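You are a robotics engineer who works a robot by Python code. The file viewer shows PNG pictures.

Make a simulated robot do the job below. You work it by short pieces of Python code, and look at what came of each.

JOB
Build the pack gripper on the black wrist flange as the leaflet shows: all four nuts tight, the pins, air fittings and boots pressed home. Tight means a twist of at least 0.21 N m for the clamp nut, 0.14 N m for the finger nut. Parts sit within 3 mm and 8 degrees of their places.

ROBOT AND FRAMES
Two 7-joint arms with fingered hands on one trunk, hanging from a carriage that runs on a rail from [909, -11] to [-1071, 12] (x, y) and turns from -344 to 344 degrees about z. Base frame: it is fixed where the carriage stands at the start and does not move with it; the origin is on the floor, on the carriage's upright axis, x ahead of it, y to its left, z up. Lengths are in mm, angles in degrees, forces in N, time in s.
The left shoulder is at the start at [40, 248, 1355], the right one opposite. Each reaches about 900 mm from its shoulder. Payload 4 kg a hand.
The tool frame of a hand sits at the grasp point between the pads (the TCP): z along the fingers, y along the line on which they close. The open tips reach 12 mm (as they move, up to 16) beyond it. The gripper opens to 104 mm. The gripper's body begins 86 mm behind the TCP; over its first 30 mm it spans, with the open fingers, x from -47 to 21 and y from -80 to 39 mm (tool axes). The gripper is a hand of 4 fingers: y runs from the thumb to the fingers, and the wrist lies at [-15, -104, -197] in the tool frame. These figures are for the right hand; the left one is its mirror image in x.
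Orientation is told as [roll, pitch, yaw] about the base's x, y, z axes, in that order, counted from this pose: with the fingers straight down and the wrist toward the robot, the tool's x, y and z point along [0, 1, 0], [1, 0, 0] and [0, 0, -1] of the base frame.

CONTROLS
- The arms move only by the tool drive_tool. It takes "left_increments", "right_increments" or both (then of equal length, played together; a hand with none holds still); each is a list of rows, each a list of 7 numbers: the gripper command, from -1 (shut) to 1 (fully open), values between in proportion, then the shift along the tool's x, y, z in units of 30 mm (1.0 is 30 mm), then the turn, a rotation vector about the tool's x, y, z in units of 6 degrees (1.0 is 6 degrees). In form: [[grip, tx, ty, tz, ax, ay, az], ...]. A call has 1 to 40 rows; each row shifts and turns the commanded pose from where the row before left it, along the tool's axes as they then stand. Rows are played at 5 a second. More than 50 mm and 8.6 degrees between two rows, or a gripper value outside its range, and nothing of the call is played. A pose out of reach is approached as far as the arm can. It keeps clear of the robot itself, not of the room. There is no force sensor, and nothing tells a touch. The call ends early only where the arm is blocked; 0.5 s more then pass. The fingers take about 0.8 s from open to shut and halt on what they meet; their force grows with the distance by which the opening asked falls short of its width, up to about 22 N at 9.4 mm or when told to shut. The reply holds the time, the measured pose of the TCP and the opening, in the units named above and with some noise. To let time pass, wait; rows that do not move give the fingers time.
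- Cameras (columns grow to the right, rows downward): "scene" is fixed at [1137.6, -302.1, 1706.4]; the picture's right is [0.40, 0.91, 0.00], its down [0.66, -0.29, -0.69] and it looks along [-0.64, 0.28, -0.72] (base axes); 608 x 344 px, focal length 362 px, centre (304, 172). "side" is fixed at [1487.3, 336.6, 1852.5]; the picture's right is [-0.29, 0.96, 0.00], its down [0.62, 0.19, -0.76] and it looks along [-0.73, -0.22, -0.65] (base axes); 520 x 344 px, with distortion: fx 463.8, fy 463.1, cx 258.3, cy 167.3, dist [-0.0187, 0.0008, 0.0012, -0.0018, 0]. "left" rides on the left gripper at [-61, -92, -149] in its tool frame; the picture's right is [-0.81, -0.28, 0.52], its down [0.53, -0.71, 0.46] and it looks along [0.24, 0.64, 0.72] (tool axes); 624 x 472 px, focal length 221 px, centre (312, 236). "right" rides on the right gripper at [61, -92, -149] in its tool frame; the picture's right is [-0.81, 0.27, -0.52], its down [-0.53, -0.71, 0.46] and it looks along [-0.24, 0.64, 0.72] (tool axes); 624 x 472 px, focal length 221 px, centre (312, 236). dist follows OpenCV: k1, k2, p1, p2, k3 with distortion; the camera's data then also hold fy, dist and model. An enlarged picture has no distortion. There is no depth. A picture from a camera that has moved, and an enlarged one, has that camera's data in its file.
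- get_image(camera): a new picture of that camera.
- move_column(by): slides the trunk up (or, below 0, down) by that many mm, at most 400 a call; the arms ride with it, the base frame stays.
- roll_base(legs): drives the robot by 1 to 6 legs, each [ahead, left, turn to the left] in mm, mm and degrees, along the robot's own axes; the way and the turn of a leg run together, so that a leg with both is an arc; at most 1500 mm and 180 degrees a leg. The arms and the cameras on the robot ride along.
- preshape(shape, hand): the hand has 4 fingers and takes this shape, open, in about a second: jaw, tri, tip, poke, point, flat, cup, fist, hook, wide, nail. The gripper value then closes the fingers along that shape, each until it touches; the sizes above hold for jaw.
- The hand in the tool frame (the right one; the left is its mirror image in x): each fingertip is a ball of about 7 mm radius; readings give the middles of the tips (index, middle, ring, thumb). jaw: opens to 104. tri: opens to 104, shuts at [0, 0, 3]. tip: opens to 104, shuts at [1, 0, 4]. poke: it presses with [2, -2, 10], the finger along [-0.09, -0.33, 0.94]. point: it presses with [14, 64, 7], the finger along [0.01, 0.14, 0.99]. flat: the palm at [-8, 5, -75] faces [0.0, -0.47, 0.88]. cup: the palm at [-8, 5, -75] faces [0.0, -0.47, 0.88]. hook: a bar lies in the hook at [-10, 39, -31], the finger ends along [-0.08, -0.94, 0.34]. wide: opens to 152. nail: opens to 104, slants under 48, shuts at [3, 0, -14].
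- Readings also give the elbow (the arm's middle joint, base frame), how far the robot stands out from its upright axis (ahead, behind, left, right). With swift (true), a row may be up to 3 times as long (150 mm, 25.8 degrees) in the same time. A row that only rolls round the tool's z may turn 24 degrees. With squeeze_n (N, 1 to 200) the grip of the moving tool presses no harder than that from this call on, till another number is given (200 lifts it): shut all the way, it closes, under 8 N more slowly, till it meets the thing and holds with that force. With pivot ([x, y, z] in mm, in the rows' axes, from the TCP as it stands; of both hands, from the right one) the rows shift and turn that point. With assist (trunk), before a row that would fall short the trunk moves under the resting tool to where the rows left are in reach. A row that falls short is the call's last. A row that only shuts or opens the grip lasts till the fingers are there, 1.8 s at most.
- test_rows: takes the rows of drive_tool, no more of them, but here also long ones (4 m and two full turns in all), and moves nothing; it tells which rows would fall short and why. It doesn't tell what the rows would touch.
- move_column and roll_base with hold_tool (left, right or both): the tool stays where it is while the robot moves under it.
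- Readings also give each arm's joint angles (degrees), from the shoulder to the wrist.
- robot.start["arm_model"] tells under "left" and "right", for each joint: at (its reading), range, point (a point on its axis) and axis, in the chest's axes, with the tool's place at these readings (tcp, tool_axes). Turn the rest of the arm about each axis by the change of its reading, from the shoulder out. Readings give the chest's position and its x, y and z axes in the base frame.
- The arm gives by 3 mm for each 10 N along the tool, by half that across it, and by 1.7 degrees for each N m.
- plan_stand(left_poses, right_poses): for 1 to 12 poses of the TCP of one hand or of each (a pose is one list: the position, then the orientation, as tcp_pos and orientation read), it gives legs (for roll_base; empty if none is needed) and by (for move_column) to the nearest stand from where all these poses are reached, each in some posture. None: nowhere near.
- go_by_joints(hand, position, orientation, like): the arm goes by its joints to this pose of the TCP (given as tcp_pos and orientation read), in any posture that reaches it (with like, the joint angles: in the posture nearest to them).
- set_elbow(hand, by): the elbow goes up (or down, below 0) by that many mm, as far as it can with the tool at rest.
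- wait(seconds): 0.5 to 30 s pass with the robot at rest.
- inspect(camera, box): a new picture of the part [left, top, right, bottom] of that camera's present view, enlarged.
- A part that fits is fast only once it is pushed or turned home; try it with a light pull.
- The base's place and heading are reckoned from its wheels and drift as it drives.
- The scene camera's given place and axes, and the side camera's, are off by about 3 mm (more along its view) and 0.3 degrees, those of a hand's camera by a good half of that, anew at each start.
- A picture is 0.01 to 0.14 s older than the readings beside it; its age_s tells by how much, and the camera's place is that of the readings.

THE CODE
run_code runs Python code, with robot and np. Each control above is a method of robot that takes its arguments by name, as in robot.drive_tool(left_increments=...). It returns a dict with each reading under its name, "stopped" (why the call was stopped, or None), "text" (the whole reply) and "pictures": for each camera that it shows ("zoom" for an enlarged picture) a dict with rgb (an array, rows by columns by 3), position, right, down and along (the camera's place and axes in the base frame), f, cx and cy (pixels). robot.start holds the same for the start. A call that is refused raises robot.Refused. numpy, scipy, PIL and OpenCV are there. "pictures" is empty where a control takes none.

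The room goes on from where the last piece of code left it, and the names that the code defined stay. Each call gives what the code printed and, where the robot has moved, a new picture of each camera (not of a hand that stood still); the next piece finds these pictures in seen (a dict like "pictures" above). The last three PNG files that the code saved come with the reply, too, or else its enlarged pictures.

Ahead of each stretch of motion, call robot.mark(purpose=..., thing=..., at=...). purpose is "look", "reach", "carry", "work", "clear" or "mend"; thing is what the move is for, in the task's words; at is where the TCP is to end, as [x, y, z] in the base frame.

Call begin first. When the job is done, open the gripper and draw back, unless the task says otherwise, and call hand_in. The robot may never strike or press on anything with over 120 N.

Request:
begin()

```text
The code runs in /workdir/runs/start0.
clock: 0.0
left_tcp_pos: [598.2, 239.8, 1135.7]
left_orientation: [-0.1, 0.1, 0.0]
left_grip_width: 103.4
left_shape: jaw
left_fingertips: [[-5.8, 58.0, 3.1], [11.2, 58.8, 4.1], [28.4, 60.3, -0.1], [-0.4, -58.4, 2.1]]
left_joint angles: [31.6, 9.9, -5.6, 106.5, 9.4, -100.0, 8.2]
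left_elbow: [236.1, 303.2, 1098.1]
right_tcp_pos: [627.1, -191.7, 1238.3]
right_orientation: [0.1, 0.0, 0.1]
right_grip_width: 103.7
right_shape: jaw
right_fingertips: [[6.5, 58.3, 3.2], [-10.2, 58.6, 4.1], [-27.5, 59.1, 0.0], [0.6, -58.5, 2.1]]
right_joint angles: [69.8, 38.5, -50.9, 97.8, -131.3, 91.5, -136.7]
right_elbow: [298.0, -434.7, 1280.4]
trunk travel left (down, up): [-477.0, 286.0]
robot x, y, heading: [-1.7, 1.4, 0.2]
stands out: [703.0, 94.0, 360.0, 514.0]
chest position: [0.8, 1.3, 1355.4]
chest axes: [[1.0, 0.0, 0.0], [0.0, 1.0, 0.0], [0.0, 0.0, 1.0]]
at 0 s; pictures: scene, right, left, side
```

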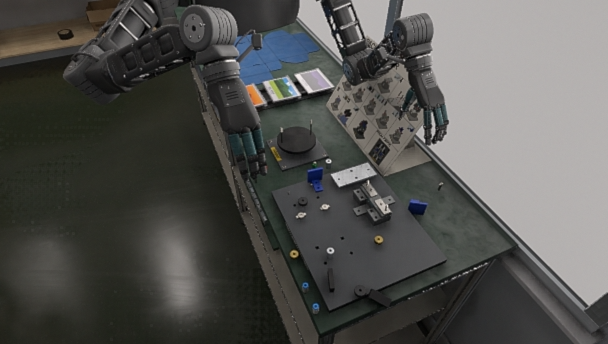

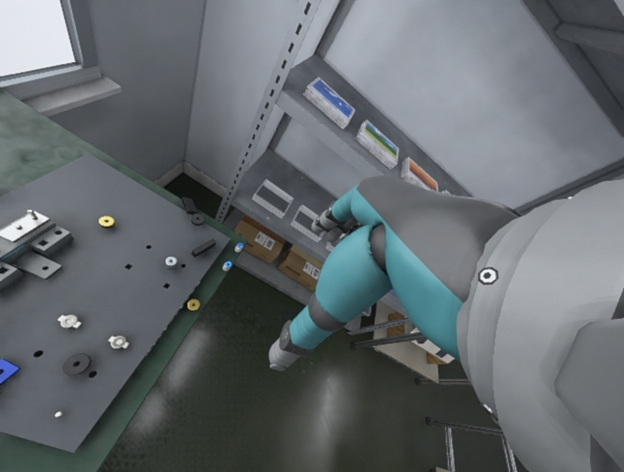

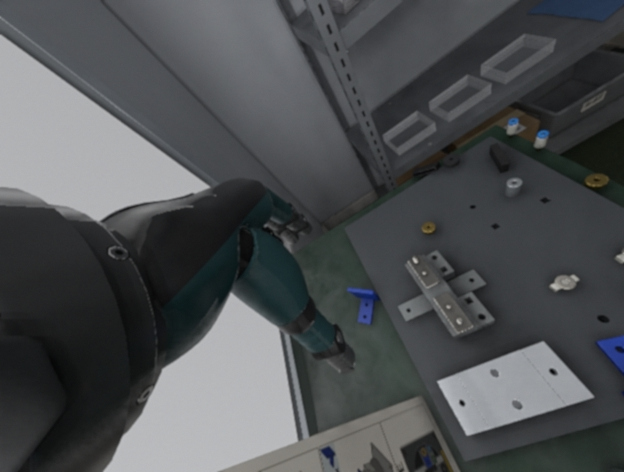

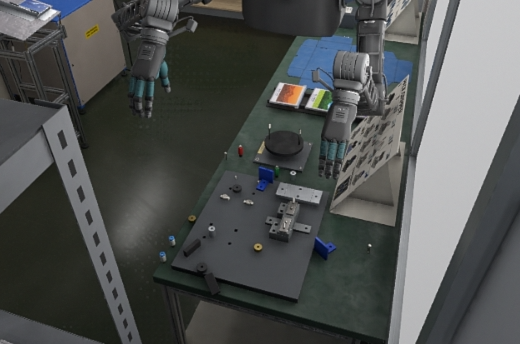

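```python
from PIL import Image
import cv2, json
print({k:(v if k not in('pictures','text') else None) for k,v in robot.start.items()})
def save(p,name):
    Image.fromarray(p['rgb']).save(name)
r=robot.inspect(camera='scene',box=[320,60,430,180]); z=r['pictures']['zoom']; print({k:v for k,v in z.items() if k!='rgb'}, z['rgb'].shape); save(z,'a.png')
r=robot.inspect(camera='scene',box=[255,110,455,320]); z=r['pictures']['zoom']; save(z,'b.png')
r=robot.inspect(camera='side',box=[150,120,380,310]); z=r['pictures']['zoom']; save(z,'c.png')
```

```text
{'stopped': None, 'text': None, 'clock': 0.0, 'left_tcp_pos': [598.2, 239.8, 1135.7], 'left_orientation': [-0.1, 0.1, 0.0], 'left_grip_width': 103.4, 'left_shape': 'jaw', 'left_fingertips': [[-5.8, 58.0, 3.1], [11.2, 58.8, 4.1], [28.4, 60.3, -0.1], [-0.4, -58.4, 2.1]], 'left_joint angles': [31.6, 9.9, -5.6, 106.5, 9.4, -100.0, 8.2], 'left_elbow': [236.1, 303.2, 1098.1], 'right_tcp_pos': [627.1, -191.7, 1238.3], 'right_orientation': [0.1, 0.0, 0.1], 'right_grip_width': 103.7, 'right_shape': 'jaw', 'right_fingertips': [[6.5, 58.3, 3.2], [-10.2, 58.6, 4.1], [-27.5, 59.1, 0.0], [0.6, -58.5, 2.1]], 'right_joint angles': [69.8, 38.5, -50.9, 97.8, -131.3, 91.5, -136.7], 'right_elbow': [298.0, -434.7, 1280.4], 'trunk travel left (down, up)': [-477.0, 286.0], 'robot x, y, heading': [-1.7, 1.4, 0.2], 'stands out': [703.0, 94.0, 360.0, 514.0], 'chest position': [0.8, 1.3, 1355.4], 'chest axes': [[1.0, 0.0, 0.0], [0.0, 1.0, 0.0], [0.0, 0.0, 1.0]], 'pictures': None, 'arm_model': {'left': {'at': [31.6, 9.85, -5.55, 106.54, 9.38, -100.0, 8.19], 'range': [[-66.0, 170.0], [-23.0, 147.0], [-147.0, 147.0], [2.0, 144.0], [-164.0, 164.0], [-115.0, 115.0], [-172.0, 172.0]], 'point': [[40.0, 176.5, 0.0], [40.0, 248.3, 0.0], [90.3, 264.9, -81.7], [233.9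, 300.9, -256.7], [332.4, 289.3, -195.4], [493.5, 255.8, -22.0], [526.6, 255.8, -65.9]], 'axis': [[0.0, -1.0, 0.0], [0.8517, 0.0, 0.524], [-0.5163, -0.1711, 0.8392], [0.0068, -0.9806, -0.1958], [-0.674, 0.1401, -0.7253], [-0.1136, -0.9898, -0.0856], [-0.6017, 0.0, 0.7987]], 'slides': [False, False, False, False, False, False, False], 'tcp': [597.9, 240.8, -219.3], 'tool_axes': [[-0.0002, 1.0, -0.0001], [1.0, 0.0002, -0.0001], [-0.0001, -0.0001, -1.0]]}, 'right': {'at': [69.82, 38.49, -50.87, 97.82, -131.31, 91.49, -136.68], 'range': [[-66.0, 170.0], [-23.0, 147.0], [-147.0, 147.0], [2.0, 144.0], [-164.0, 164.0], [-115.0, 115.0], [-172.0, 172.0]], 'point': [[40.0, -176.5, 0.0], [40.0, -248.3, 0.0], [111.5, -308.8, -26.3], [299.0, -431.5, -74.5], [387.7, -370.7, -29.4], [522.7, -206.7, 80.3], [555.8, -206.7, 36.3]], 'axis': [[0.0, -1.0, 0.0], [-0.345, 0.0, -0.9386], [0.7347, -0.6223, -0.27], [-0.101, -0.494, 0.8636], [0.5646, 0.6862, 0.4586], [-0.5486, 0.7271, -0.4126], [0.6017, 0.0008, -0.7987]], 'slides': [False, False, False, False, False, False, False], 'tcp': [627.1, -191.6, -117.0], 'tool_axes': [[-0.0009, 1.0, 0.0002], [1.0, 0.0009, -0.0001], [-0.0001, 0.0002, -1.0]]}}}
{'position': array([1137.6, -302.1, 1706.4]), 'right': array([0.4046, 0.9145, 0.    ]), 'down': array([ 0.658 , -0.2911, -0.6945]), 'along': array([-0.6351,  0.281 , -0.7195]), 'f': 1038.7, 'cx': 100.5, 'cy': 321.1, 'age_s': 0.036} (344, 608, 3)
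at 0 s; pictures: a.png, b.png, c.png
```

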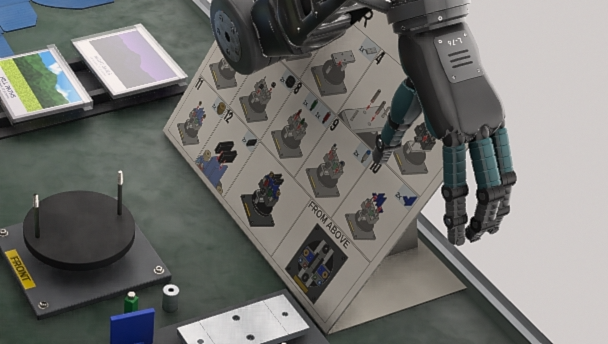

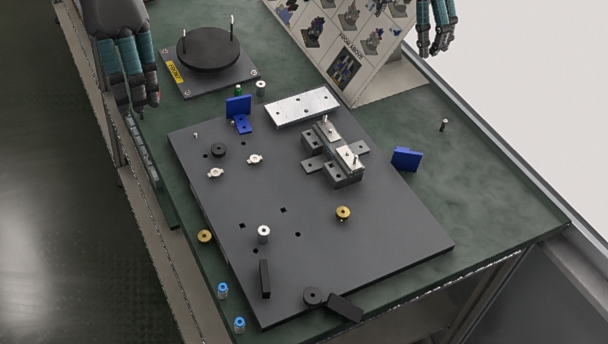

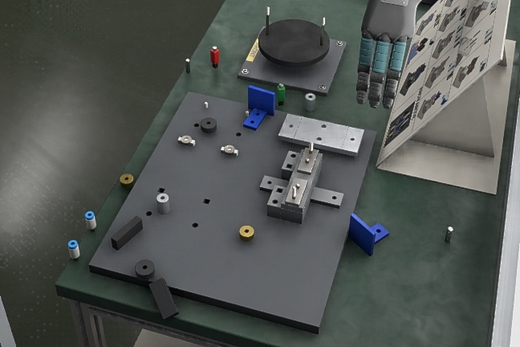

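```python
def zoom(cam,box):
    return robot.inspect(camera=cam,box=[float(b) for b in box])['pictures']['zoom']
def P(c,X):
    X=np.asarray(X,float); d=X-np.asarray(c['position'])
    z=d@np.asarray(c['along']); return np.stack([c['cx']+c['f']*(d@np.asarray(c['right']))/z, c['cy']+c.get('fy',c['f'])*(d@np.asarray(c['down']))/z],-1)
def ray(c,u,v):
    d=np.asarray(c['along'])+np.asarray(c['right'])*(u-c['cx'])/c['f']+np.asarray(c['down'])*(v-c['cy'])/c.get('fy',c['f'])
    return d/np.linalg.norm(d)
def hit(c,u,v,z):
    d=ray(c,u,v); p=np.asarray(c['position']); return p+d*(z-p[2])/d[2]
def tri(obs):
    A=np.zeros((3,3));b=np.zeros(3)
    for c,u,v in obs:
        d=ray(c,u,v);M=np.eye(3)-np.outer(d,d);A+=M;b+=M@np.asarray(c['position'])
    X=np.linalg.solve(A,b)
    res=[np.linalg.norm((np.eye(3)-np.outer(ray(c,u,v),ray(c,u,v)))@(X-c['position'])) for c,u,v in obs]
    return X,np.round(res,2)
SZ={'scene':(608,344),'side':(520,344),'left':(624,472),'right':(624,472)}
BASE={'scene':(362,304,172),'side':(463.5,258.3,167.3),'left':(221,312,236),'right':(221,312,236)}
def mosaic(cam,box,s=6):
    W,H=SZ[cam]; f0,cx0,cy0=BASE[cam]
    l,t,r,b=box
    w=int((r-l)*s);h=int((b-t)*s)
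    out=np.zeros((h,w,3),np.float32); wt=np.zeros((h,w),np.float32)
    tw,th=W/s,H/s
    nx=max(1,int(np.ceil((r-l-tw)/(tw*0.93)))+1); ny=max(1,int(np.ceil((b-t-th)/(th*0.93)))+1)
    c=None
    for i in range(nx):
        for j in range(ny):
            x0=l+(r-l-tw)*(i/(nx-1) if nx>1 else 0.5); y0=t+(b-t-th)*(j/(ny-1) if ny>1 else 0.5)
            x0=min(max(x0,0),W-tw); y0=min(max(y0,0),H-th)
            z=zoom(cam,[x0,y0,x0+tw,y0+th])
            if c is None:
                c=dict(position=np.array(z['position']),right=np.array(z['right']),down=np.array(z['down']),along=np.array(z['along']),f=f0*s,cx=(cx0-l)*s,cy=(cy0-t)*s)
            k=c['f']/z['f']
            M=np.array([[k,0,c['cx']-k*z['cx']+0.5*k-0.5],[0,k,c['cy']-k*z['cy']+0.5*k-0.5]])
            im=cv2.warpAffine(z['rgb'].astype(np.float32),M,(w,h),flags=cv2.INTER_CUBIC)
            m=np.zeros(z['rgb'].shape[:2],np.float32);m[2:-2,2:-2]=1
            m=cv2.warpAffine(m,M,(w,h),flags=cv2.INTER_NEAREST)
            out+=im*m[...,None];wt+=m
    c['rgb']=np.clip(out/np.maximum(wt,1e-6)[...,None],0,255).astype(np.uint8)
    return c
m1=mosaic('scene',[320,60,440,180]); save(m1,'a.png')
S0=mosaic('scene',[240,110,460,325]); save(S0,'b.png')
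D0=mosaic('side',[150,120,385,305]); save(D0,'c.png')
```

```text
at 0 s; pictures: a.png, b.png, c.png
```

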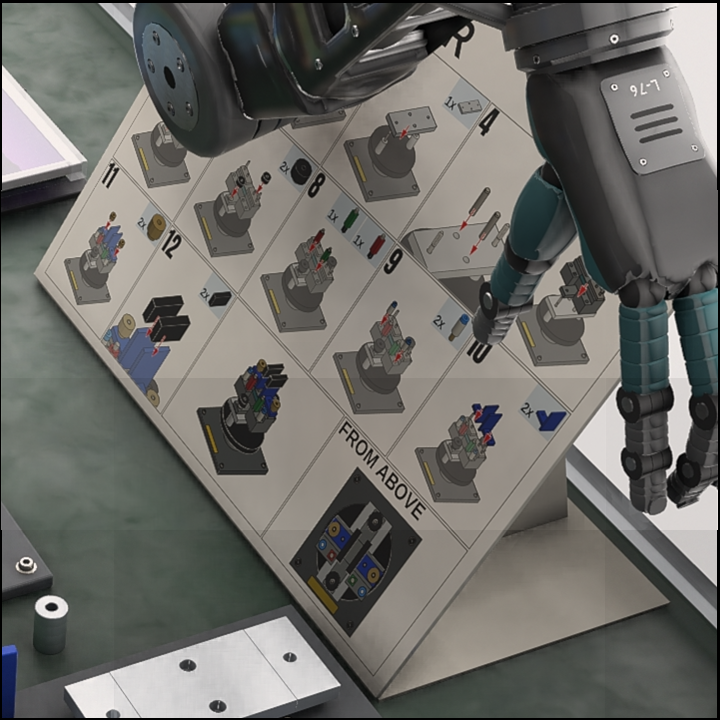

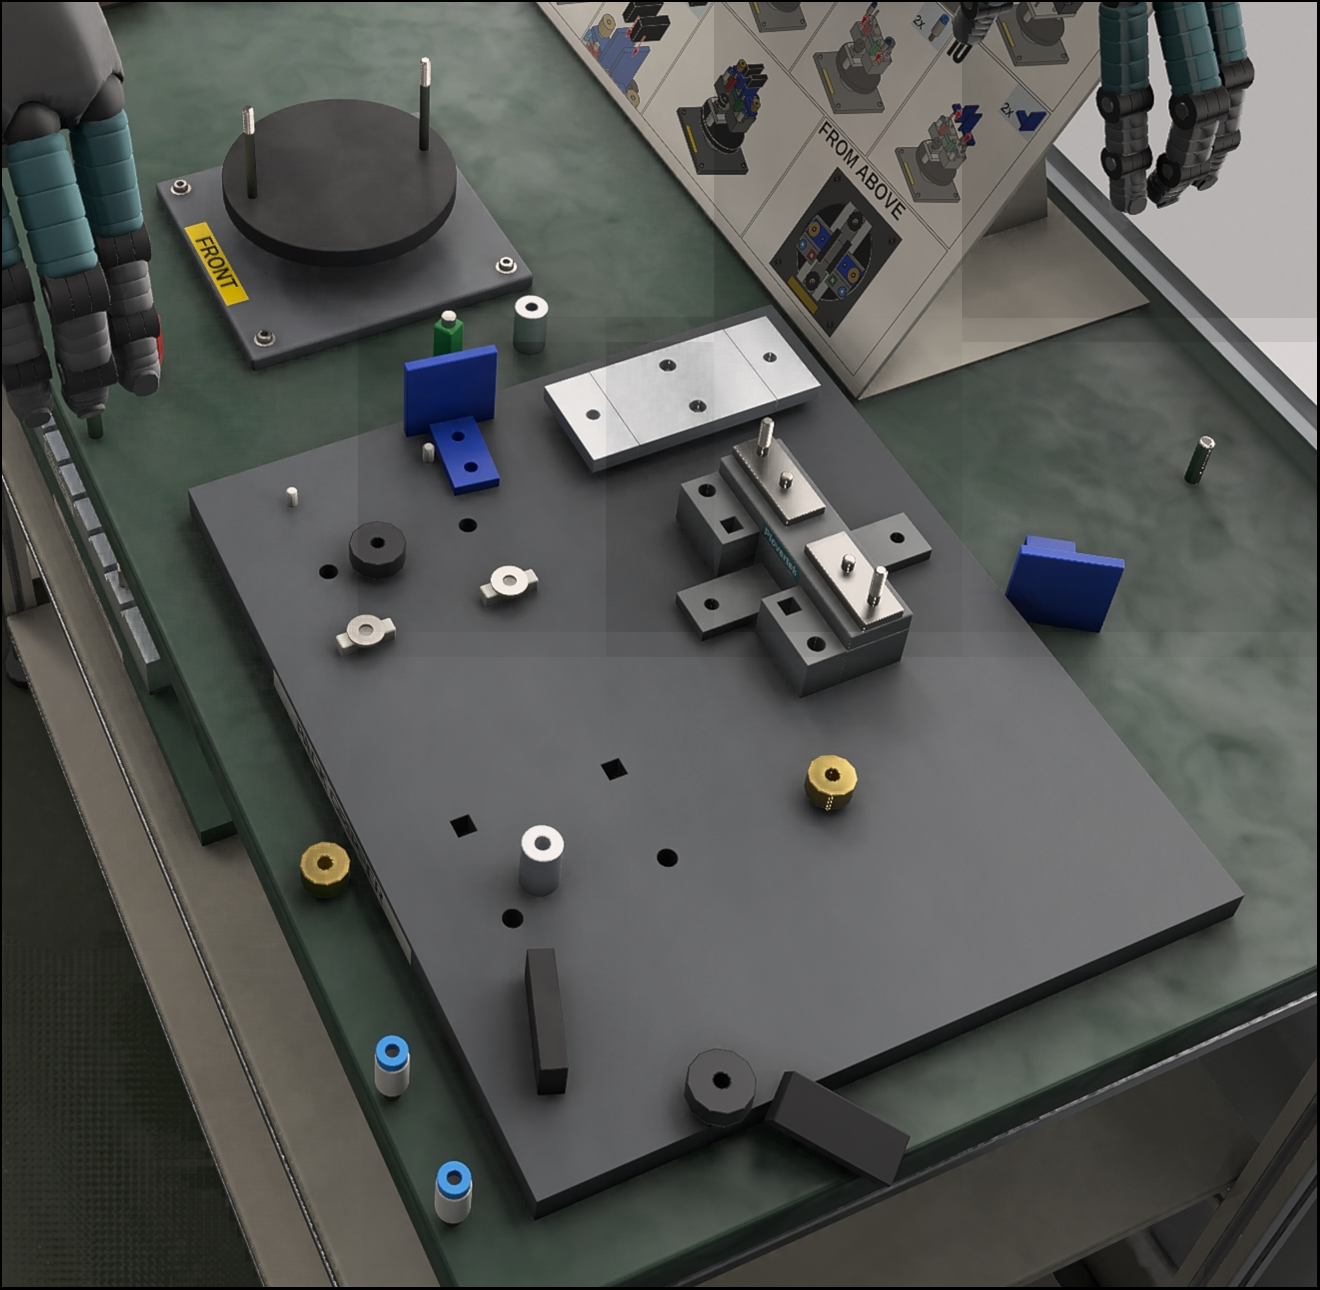

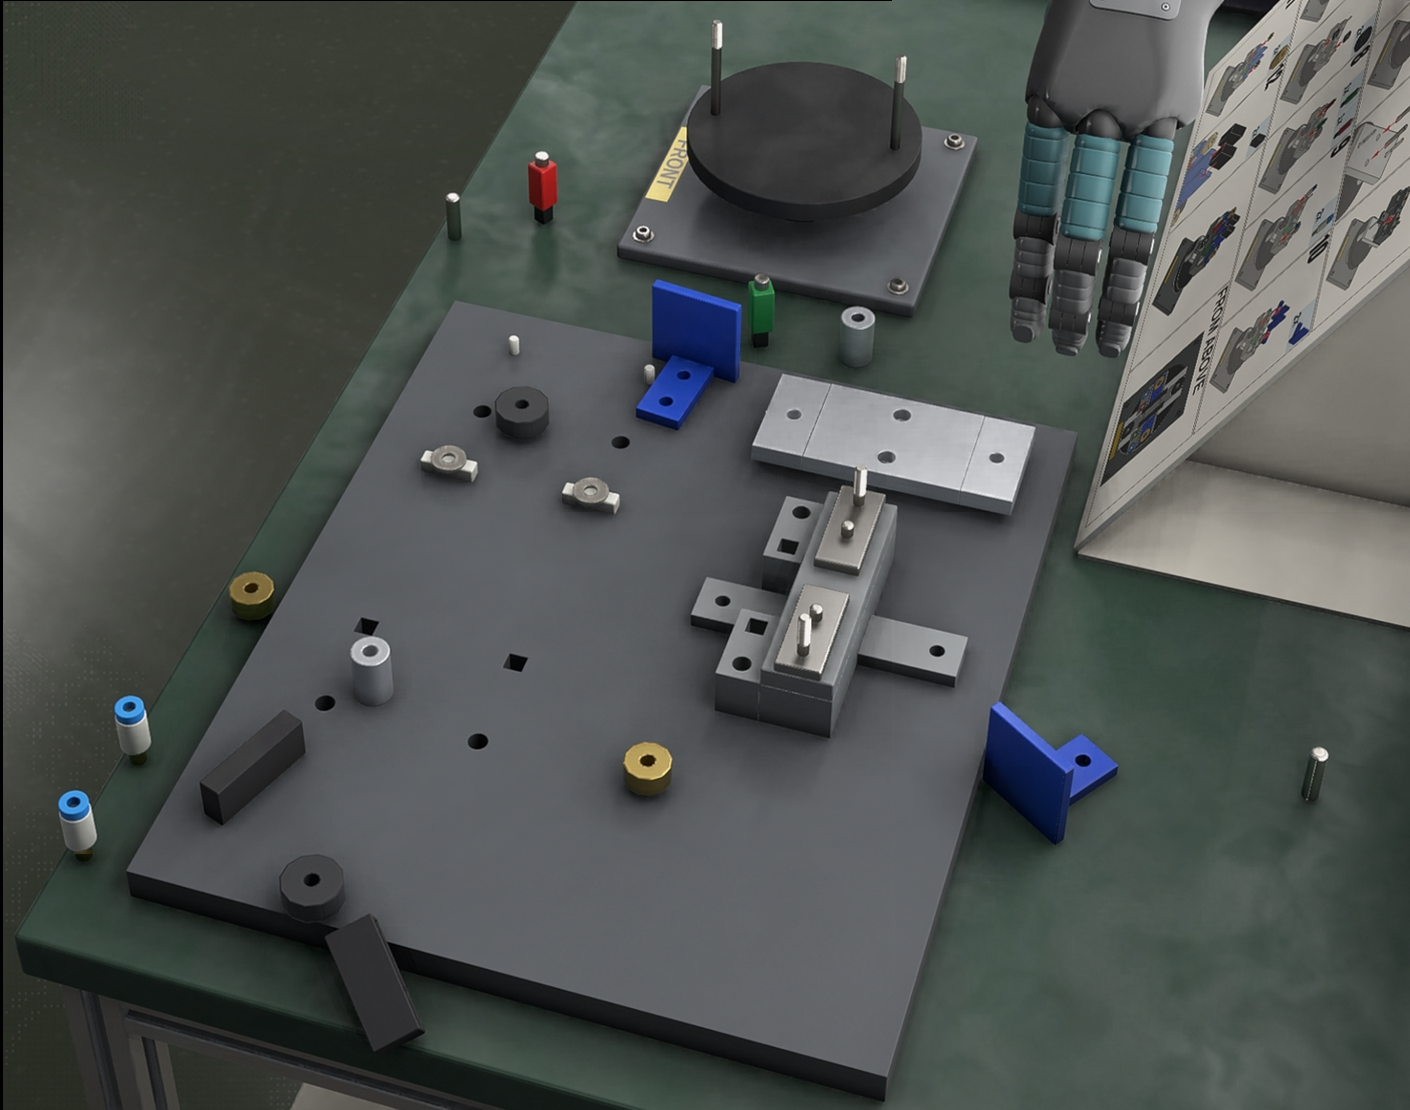

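```python
pts={
'studA_top':((248,109),(717,23)),'studB_top':((425,61),(902,59)),
'studA_bot':((252,197),(716,113)),'studB_bot':((424,149),(896,148)),
'bolt1':((264,336),(643,232)),'bolt2':((506,263),(898,284)),
'green_top':((449,316),(762,280)),
'sp1':((531,306),(857,317)),'sp2':((542,843),(370,651)),
'pl_h1':((593,414),(794,414)),'pl_h2':((769,357),(997,457)),'pl_p1':((667,365),(902,415)),'pl_p2':((698,406),(886,457)),
'nutK1':((377,542),(522,404)),'nutK2':((721,1080),(312,880)),
'w1':((365,630),(448,458)),'w2':((509,580),(590,490)),
'br1':((325,862),(251,588)),'br2':((832,774),(648,760)),
'fit1':((392,1050),(130,706)),'fit2':((454,1177),(73,802)),
'pinB':((1207,441),(1320,753)),
'tray1':((189,490),(456,302)),'tray2':((536,1202),(127,873)),'tray3':((1243,896),(887,1078)),
'tray2b':((537,1219),(130,893)),'tray3b':((1236,914),(884,1100)),
'hole1':((328,571),(482,411)),'hole2':((467,525),(620,442)),'hole3':((512,918),(325,703)),'hole4':((667,857),(478,741)),
'sq1':((463,825),(366,626)),'sq2':((614,769),(515,662)),
'b_h1':((711,604),(722,601)),'b_h2':((897,537),(937,651)),
'b_f1':((707,490),(801,512)),'b_f2':((816,644),(742,663)),'b_s1':((731,524),(789,546)),'b_s2':((790,605),(756,626)),
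'b_st1':((767,421),(861,469)),'b_st2':((880,570),(804,618)),
'leaf_c':((859,399),(1076,552)),
'f1_h1':((458,436),(683,375)),'f1_h2':((471,467),(666,401)),
}
W0={}
for k,(a,b) in pts.items():
    X,r=tri([(S0,*a),(D0,*b)]);W0[k]=X;print(k,np.round(X,1),r)
```

```text
studA_top [ 2.740e+02 -1.000e-01  9.702e+02] [4.01 4.01]
studB_top [273.5 104.5 968.4] [3.36 3.36]
studA_bot [ 2.728e+02 -2.000e-01  9.072e+02] [4.42 4.42]
studB_bot [274.1 104.5 907. ] [4.27 4.27]
bolt1 [342.  -22.1 869.5] [4.12 4.12]
bolt2 [343.6 124.2 869.6] [3.84 3.84]
green_top [399.4  61.8 902.3] [3.58 3.58]
sp1 [395.4 113.2 886.1] [3.72 3.72]
sp2 [707.9 -38.7 905.9] [3.46 3.46]
pl_h1 [486.7 102.6 894.4] [3.67 3.67]
pl_h2 [487.  206.6 893.7] [3.94 3.94]
pl_p1 [470.7 154.7 893.7] [3.71 3.71]
pl_p2 [503.9 154.2 894.8] [3.65 3.65]
nutK1 [517.8 -31.8 892.3] [3.67 3.67]
nutK2 [827.3 -19.  894.8] [3.34 3.34]
w1 [560.1 -56.6 886.2] [3.69 3.69]
w2 [561.2  18.6 886.7] [3.53 3.53]
br1 [ 662.3 -120.1  876.1] [3.43 3.43]
br2 [722.3  98.1 894.1] [3.43 3.43]
fit1 [ 763.9 -133.3  897.5] [3.67 3.67]
fit2 [ 821.5 -133.   898.4] [3.36 3.36]
pinB [625.6 382.4 888.6] [3.35 3.35]
tray1 [433.9 -99.2 874.1] [4. 4.]
tray2 [ 835.1 -103.7  877.2] [3.35 3.35]
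tray3 [838.6 235.2 877.2] [3.42 3.42]
tray2b [ 836.7 -103.4  865. ] [3.61 3.61]
tray3b [839.8 235.2 863.8] [3.21 3.21]
hole1 [512.8 -55.8 876.4] [3.72 3.72]
hole2 [513.8  19.  876.2] [3.7 3.7]
hole3 [720.8 -57.9 877.9] [3.52 3.52]
hole4 [721.5  17.1 878.1] [3.49 3.49]
sq1 [670.7 -57.4 877.9] [3.52 3.52]
sq2 [671.8  17.5 878.1] [3.67 3.67]
b_h1 [612.3 100.9 885.2] [3.48 3.48]
b_h2 [613.1 205.2 885.1] [3.39 3.39]
b_f1 [561.5 125.6 903.1] [3.55 3.55]
b_f2 [663.5 124.6 903.6] [3.67 3.67]
b_s1 [584.6 125.8 902.5] [3.59 3.59]
b_s2 [640.1 124.9 904.4] [3.35 3.35]
b_st1 [562.1 153.7 940.8] [3.22 3.22]
b_st2 [662.7 152.3 942. ] [3.16 3.16]
leaf_c [509.4 253.4 863. ] [3.76 3.76]
f1_h1 [463.6  37.4 883.6] [3.71 3.71]
f1_h2 [485.1  34.6 883.2] [3.86 3.86]
at 0 s; pictures: none, as the robot has not moved
```

```python
np.set_printoptions(suppress=True,precision=2,linewidth=160)
m2=mosaic('side',[320,60,420,220]); save(m2,'b.png')
m1=mosaic('scene',[320,50,445,180])
c0=hit(m1,379,699+60,863); c1=hit(m1,33,275+60,863); print(c0,c1)
# right edge: plane x=c0[0]
def hitx(c,u,v,x):
    d=ray(c,u,v); p=np.asarray(c['position']); return p+d*(x-p[0])/d[0]
c2=hitx(m1,615,370+60,c0[0]); print(c2)
ex=(c0-c1)/np.linalg.norm(c0-c1); eu=(c2-c0); eu-=ex*(eu@ex); eu/=np.linalg.norm(eu); print(ex,eu,np.linalg.norm(c0-c1))
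def rect(c,o,ex,eu,w,h,s):
    xs,ys=np.meshgrid(np.arange(int(w*s))/s,np.arange(int(h*s))/s)
    X=o+xs[...,None]*ex+(h-ys[...,None])*eu
    uv=P(c,X).astype(np.float32)
    return cv2.remap(c['rgb'],uv[...,0]-0.5,uv[...,1]-0.5,cv2.INTER_CUBIC)
LE=(c1.copy(),ex.copy(),eu.copy())
Image.fromarray(rect(m1,c1-ex*10,ex,eu,450,330,3.2)).save('a.png')
Image.fromarray(rect(m2,c1-ex*10,ex,eu,450,330,3.2)).save('c.png')
```

```text
[513.93 250.85 863.  ] [ 96.67 250.89 863.  ]
[ 513.93  349.59 1052.5 ]
[ 1. -0.  0.] [0.   0.46 0.89] 417.25509598456705
at 0 s; pictures: b.png, a.png, c.png
```

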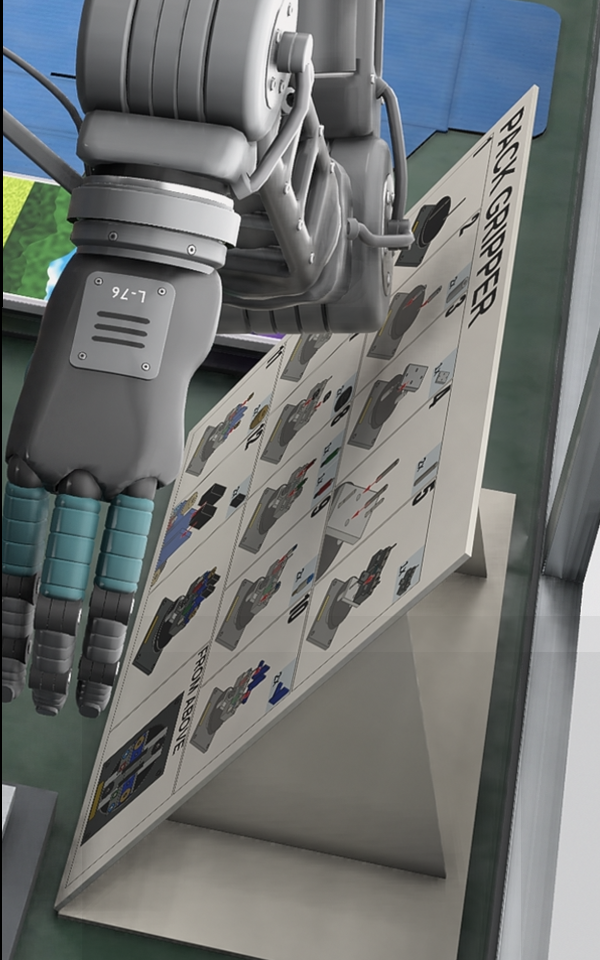

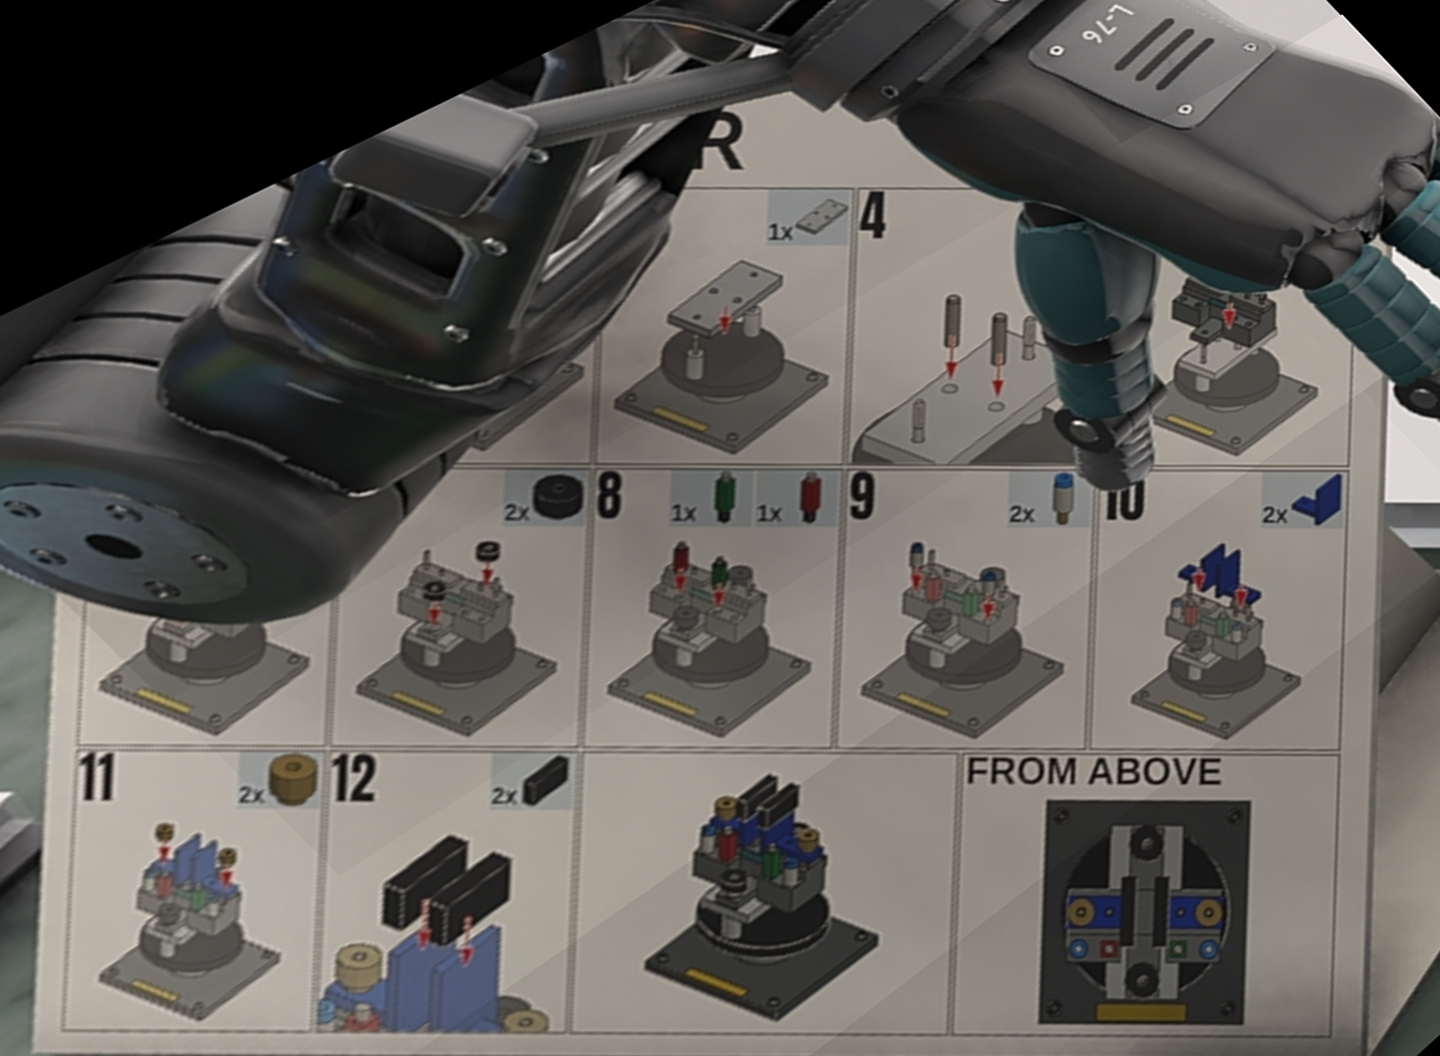

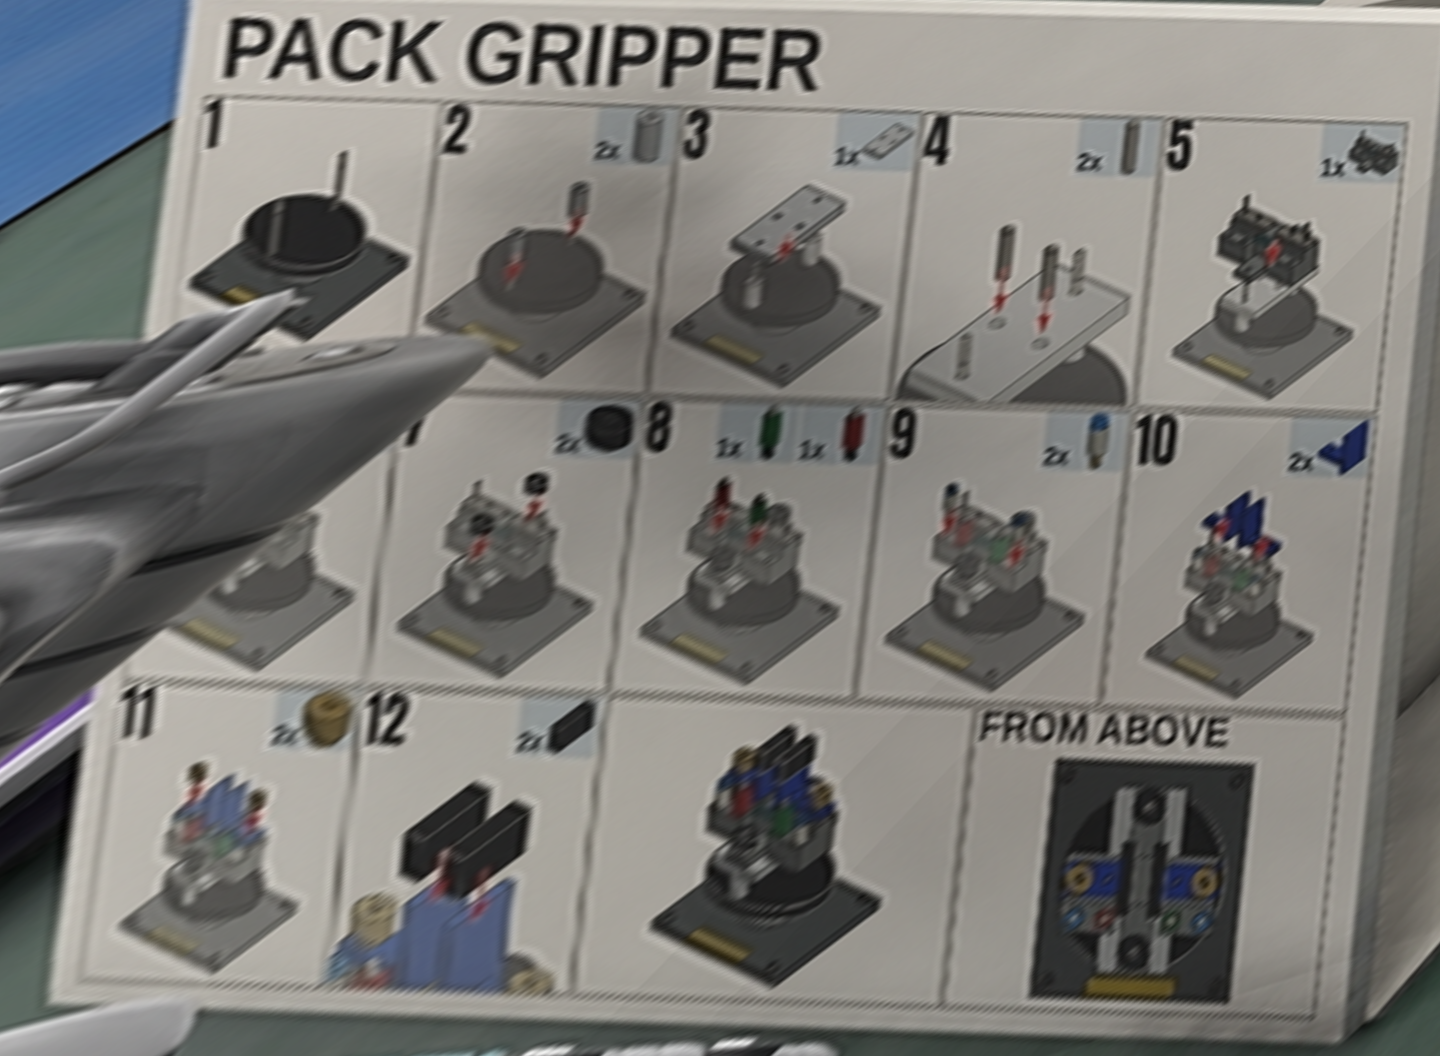

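```python
L0=mosaic('left',[335,105,624,470],s=5); save(L0,'a.png')
R0=mosaic('right',[0,150,260,460],s=5); save(R0,'b.png')
```

```text
at 0 s; pictures: a.png, b.png
```

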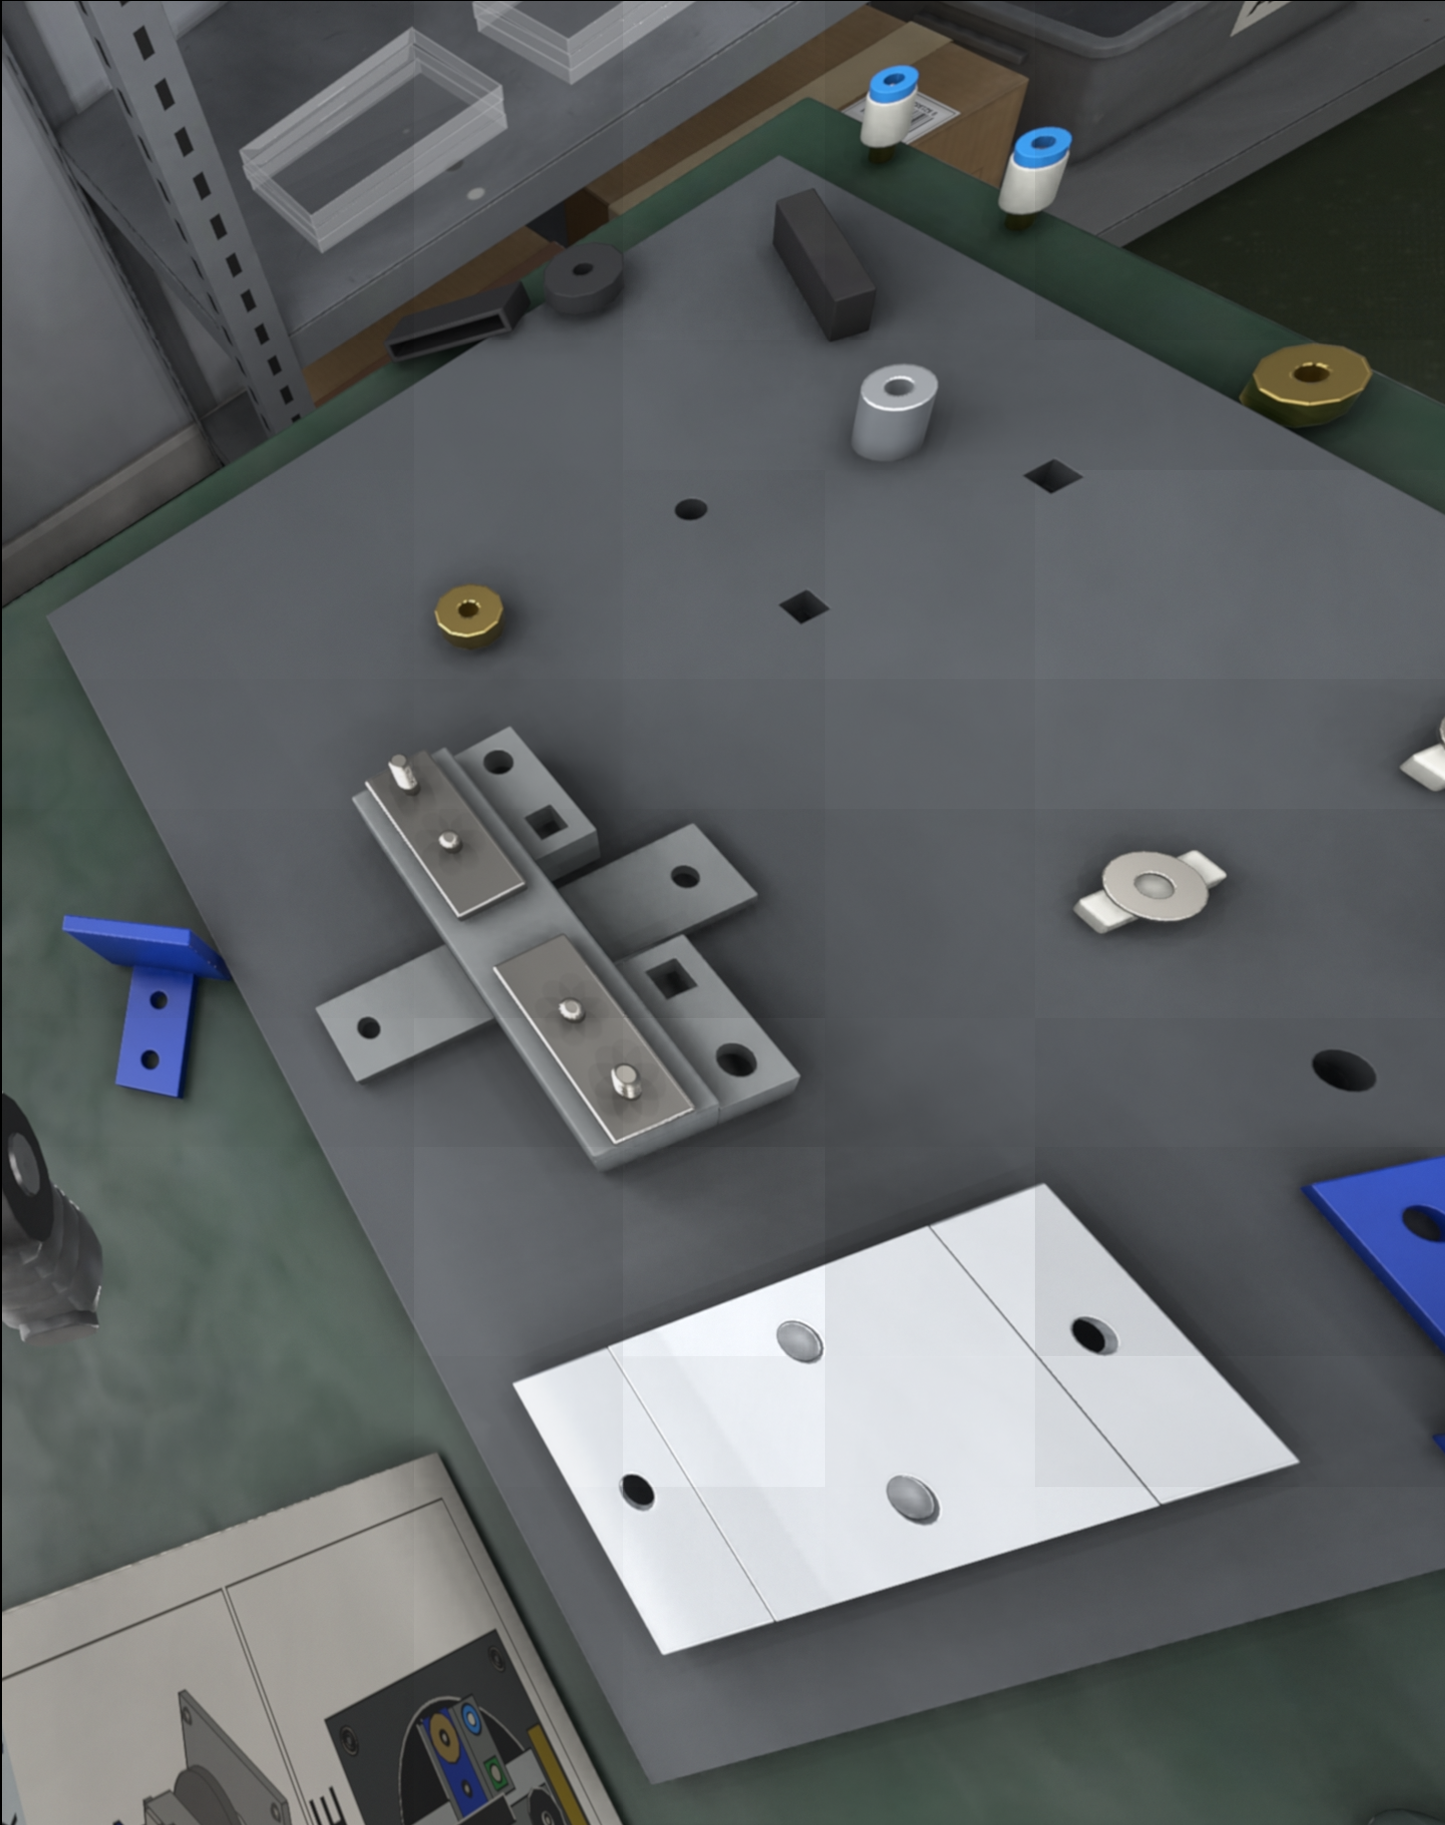

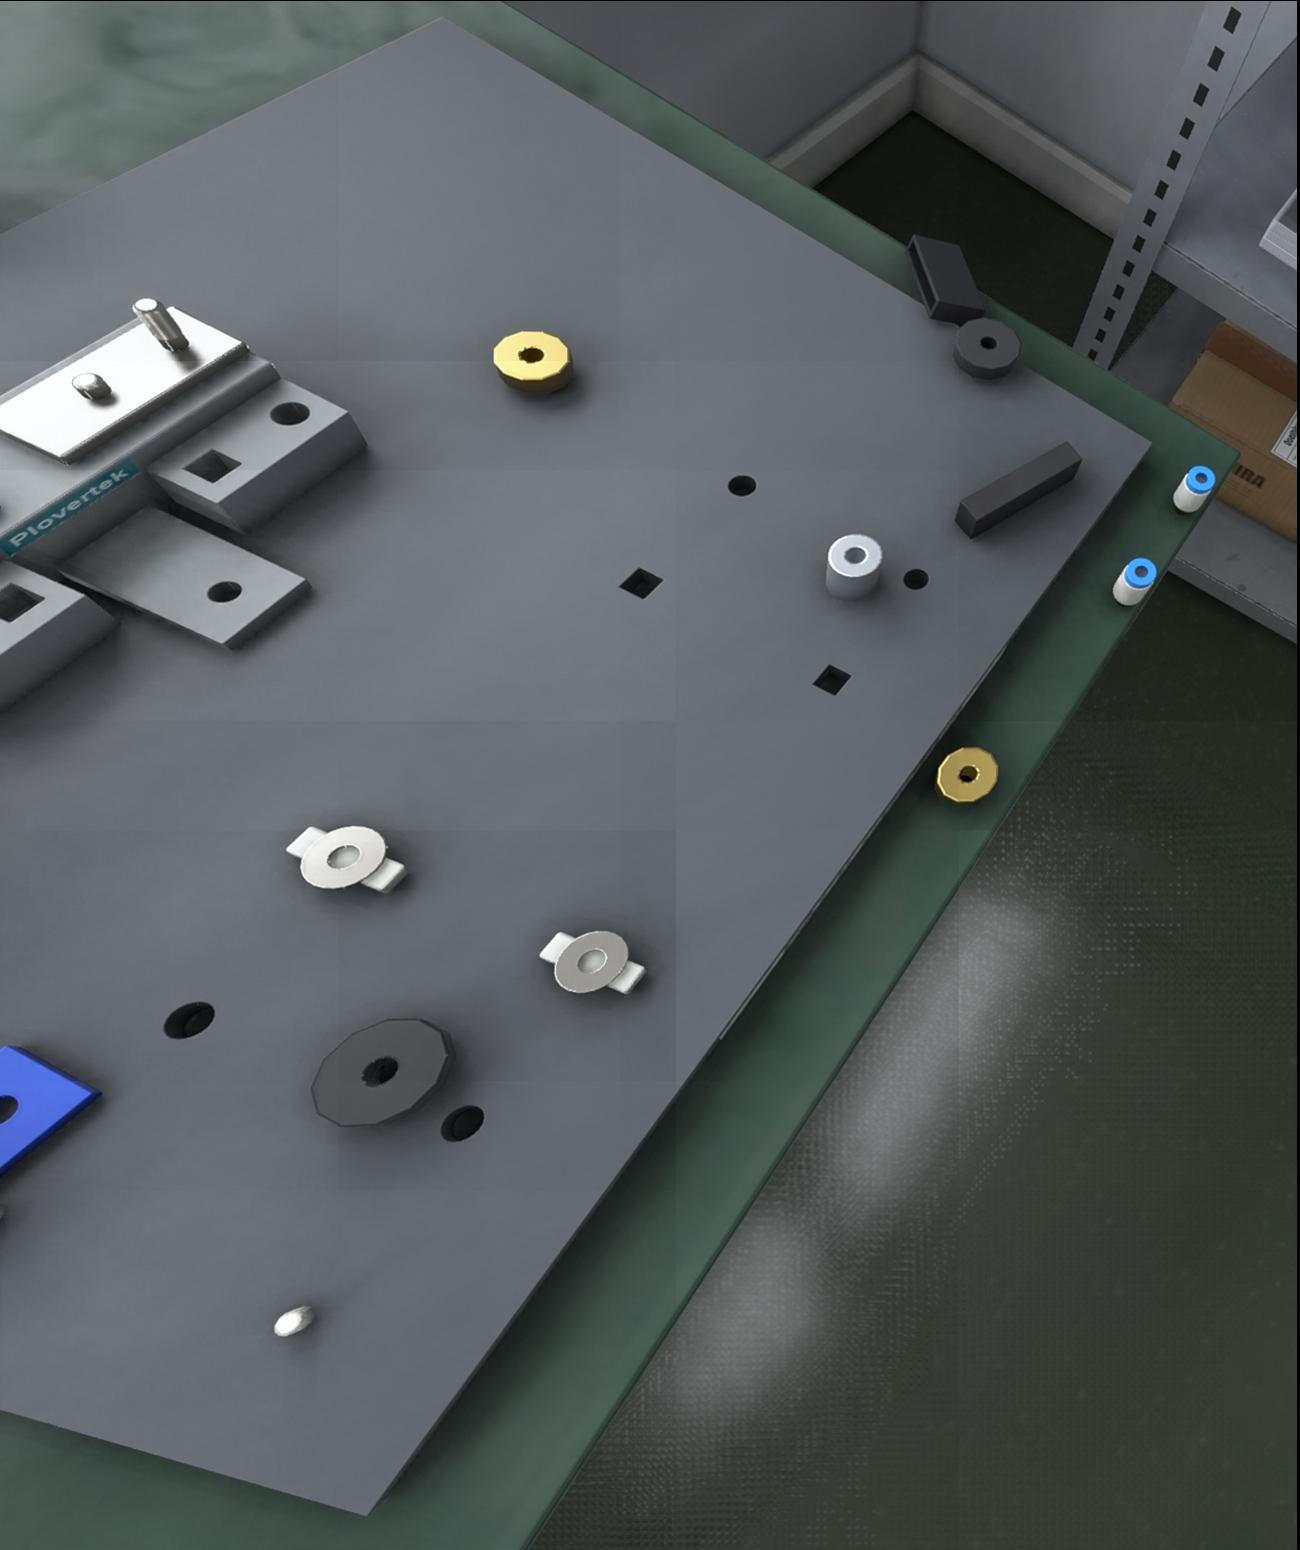

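```python
import time
t=time.time()
for i in range(5):
    r=robot.get_image(camera='right'); p=r['pictures']['right']; print(p['position'],np.array(p['along'])*1000,np.array(p['right'])*1000,r.get('right_tcp_pos'),r.get('right_orientation'),r.get('clock'))
print(time.time()-t, r.keys())
print(r['text'])
```

```text
[ 535.1 -130.8 1386.8] [ 644.5 -242.  -725.3] [ 276.8 -810.5  516.3] None None None
[ 535.1 -130.8 1386.8] [ 644.5 -242.  -725.3] [ 276.8 -810.5  516.3] None None None
[ 535.1 -130.8 1386.8] [ 644.5 -242.  -725.3] [ 276.8 -810.5  516.3] None None None
[ 535.1 -130.8 1386.8] [ 644.5 -242.  -725.3] [ 276.8 -810.5  516.3] None None None
[ 535.1 -130.8 1386.8] [ 644.5 -242.  -725.3] [ 276.8 -810.5  516.3] None None None
4.213940143585205 dict_keys(['stopped', 'text', 'taken', 'pictures'])
taken
at 0 s; pictures: none, as the robot has not moved
```

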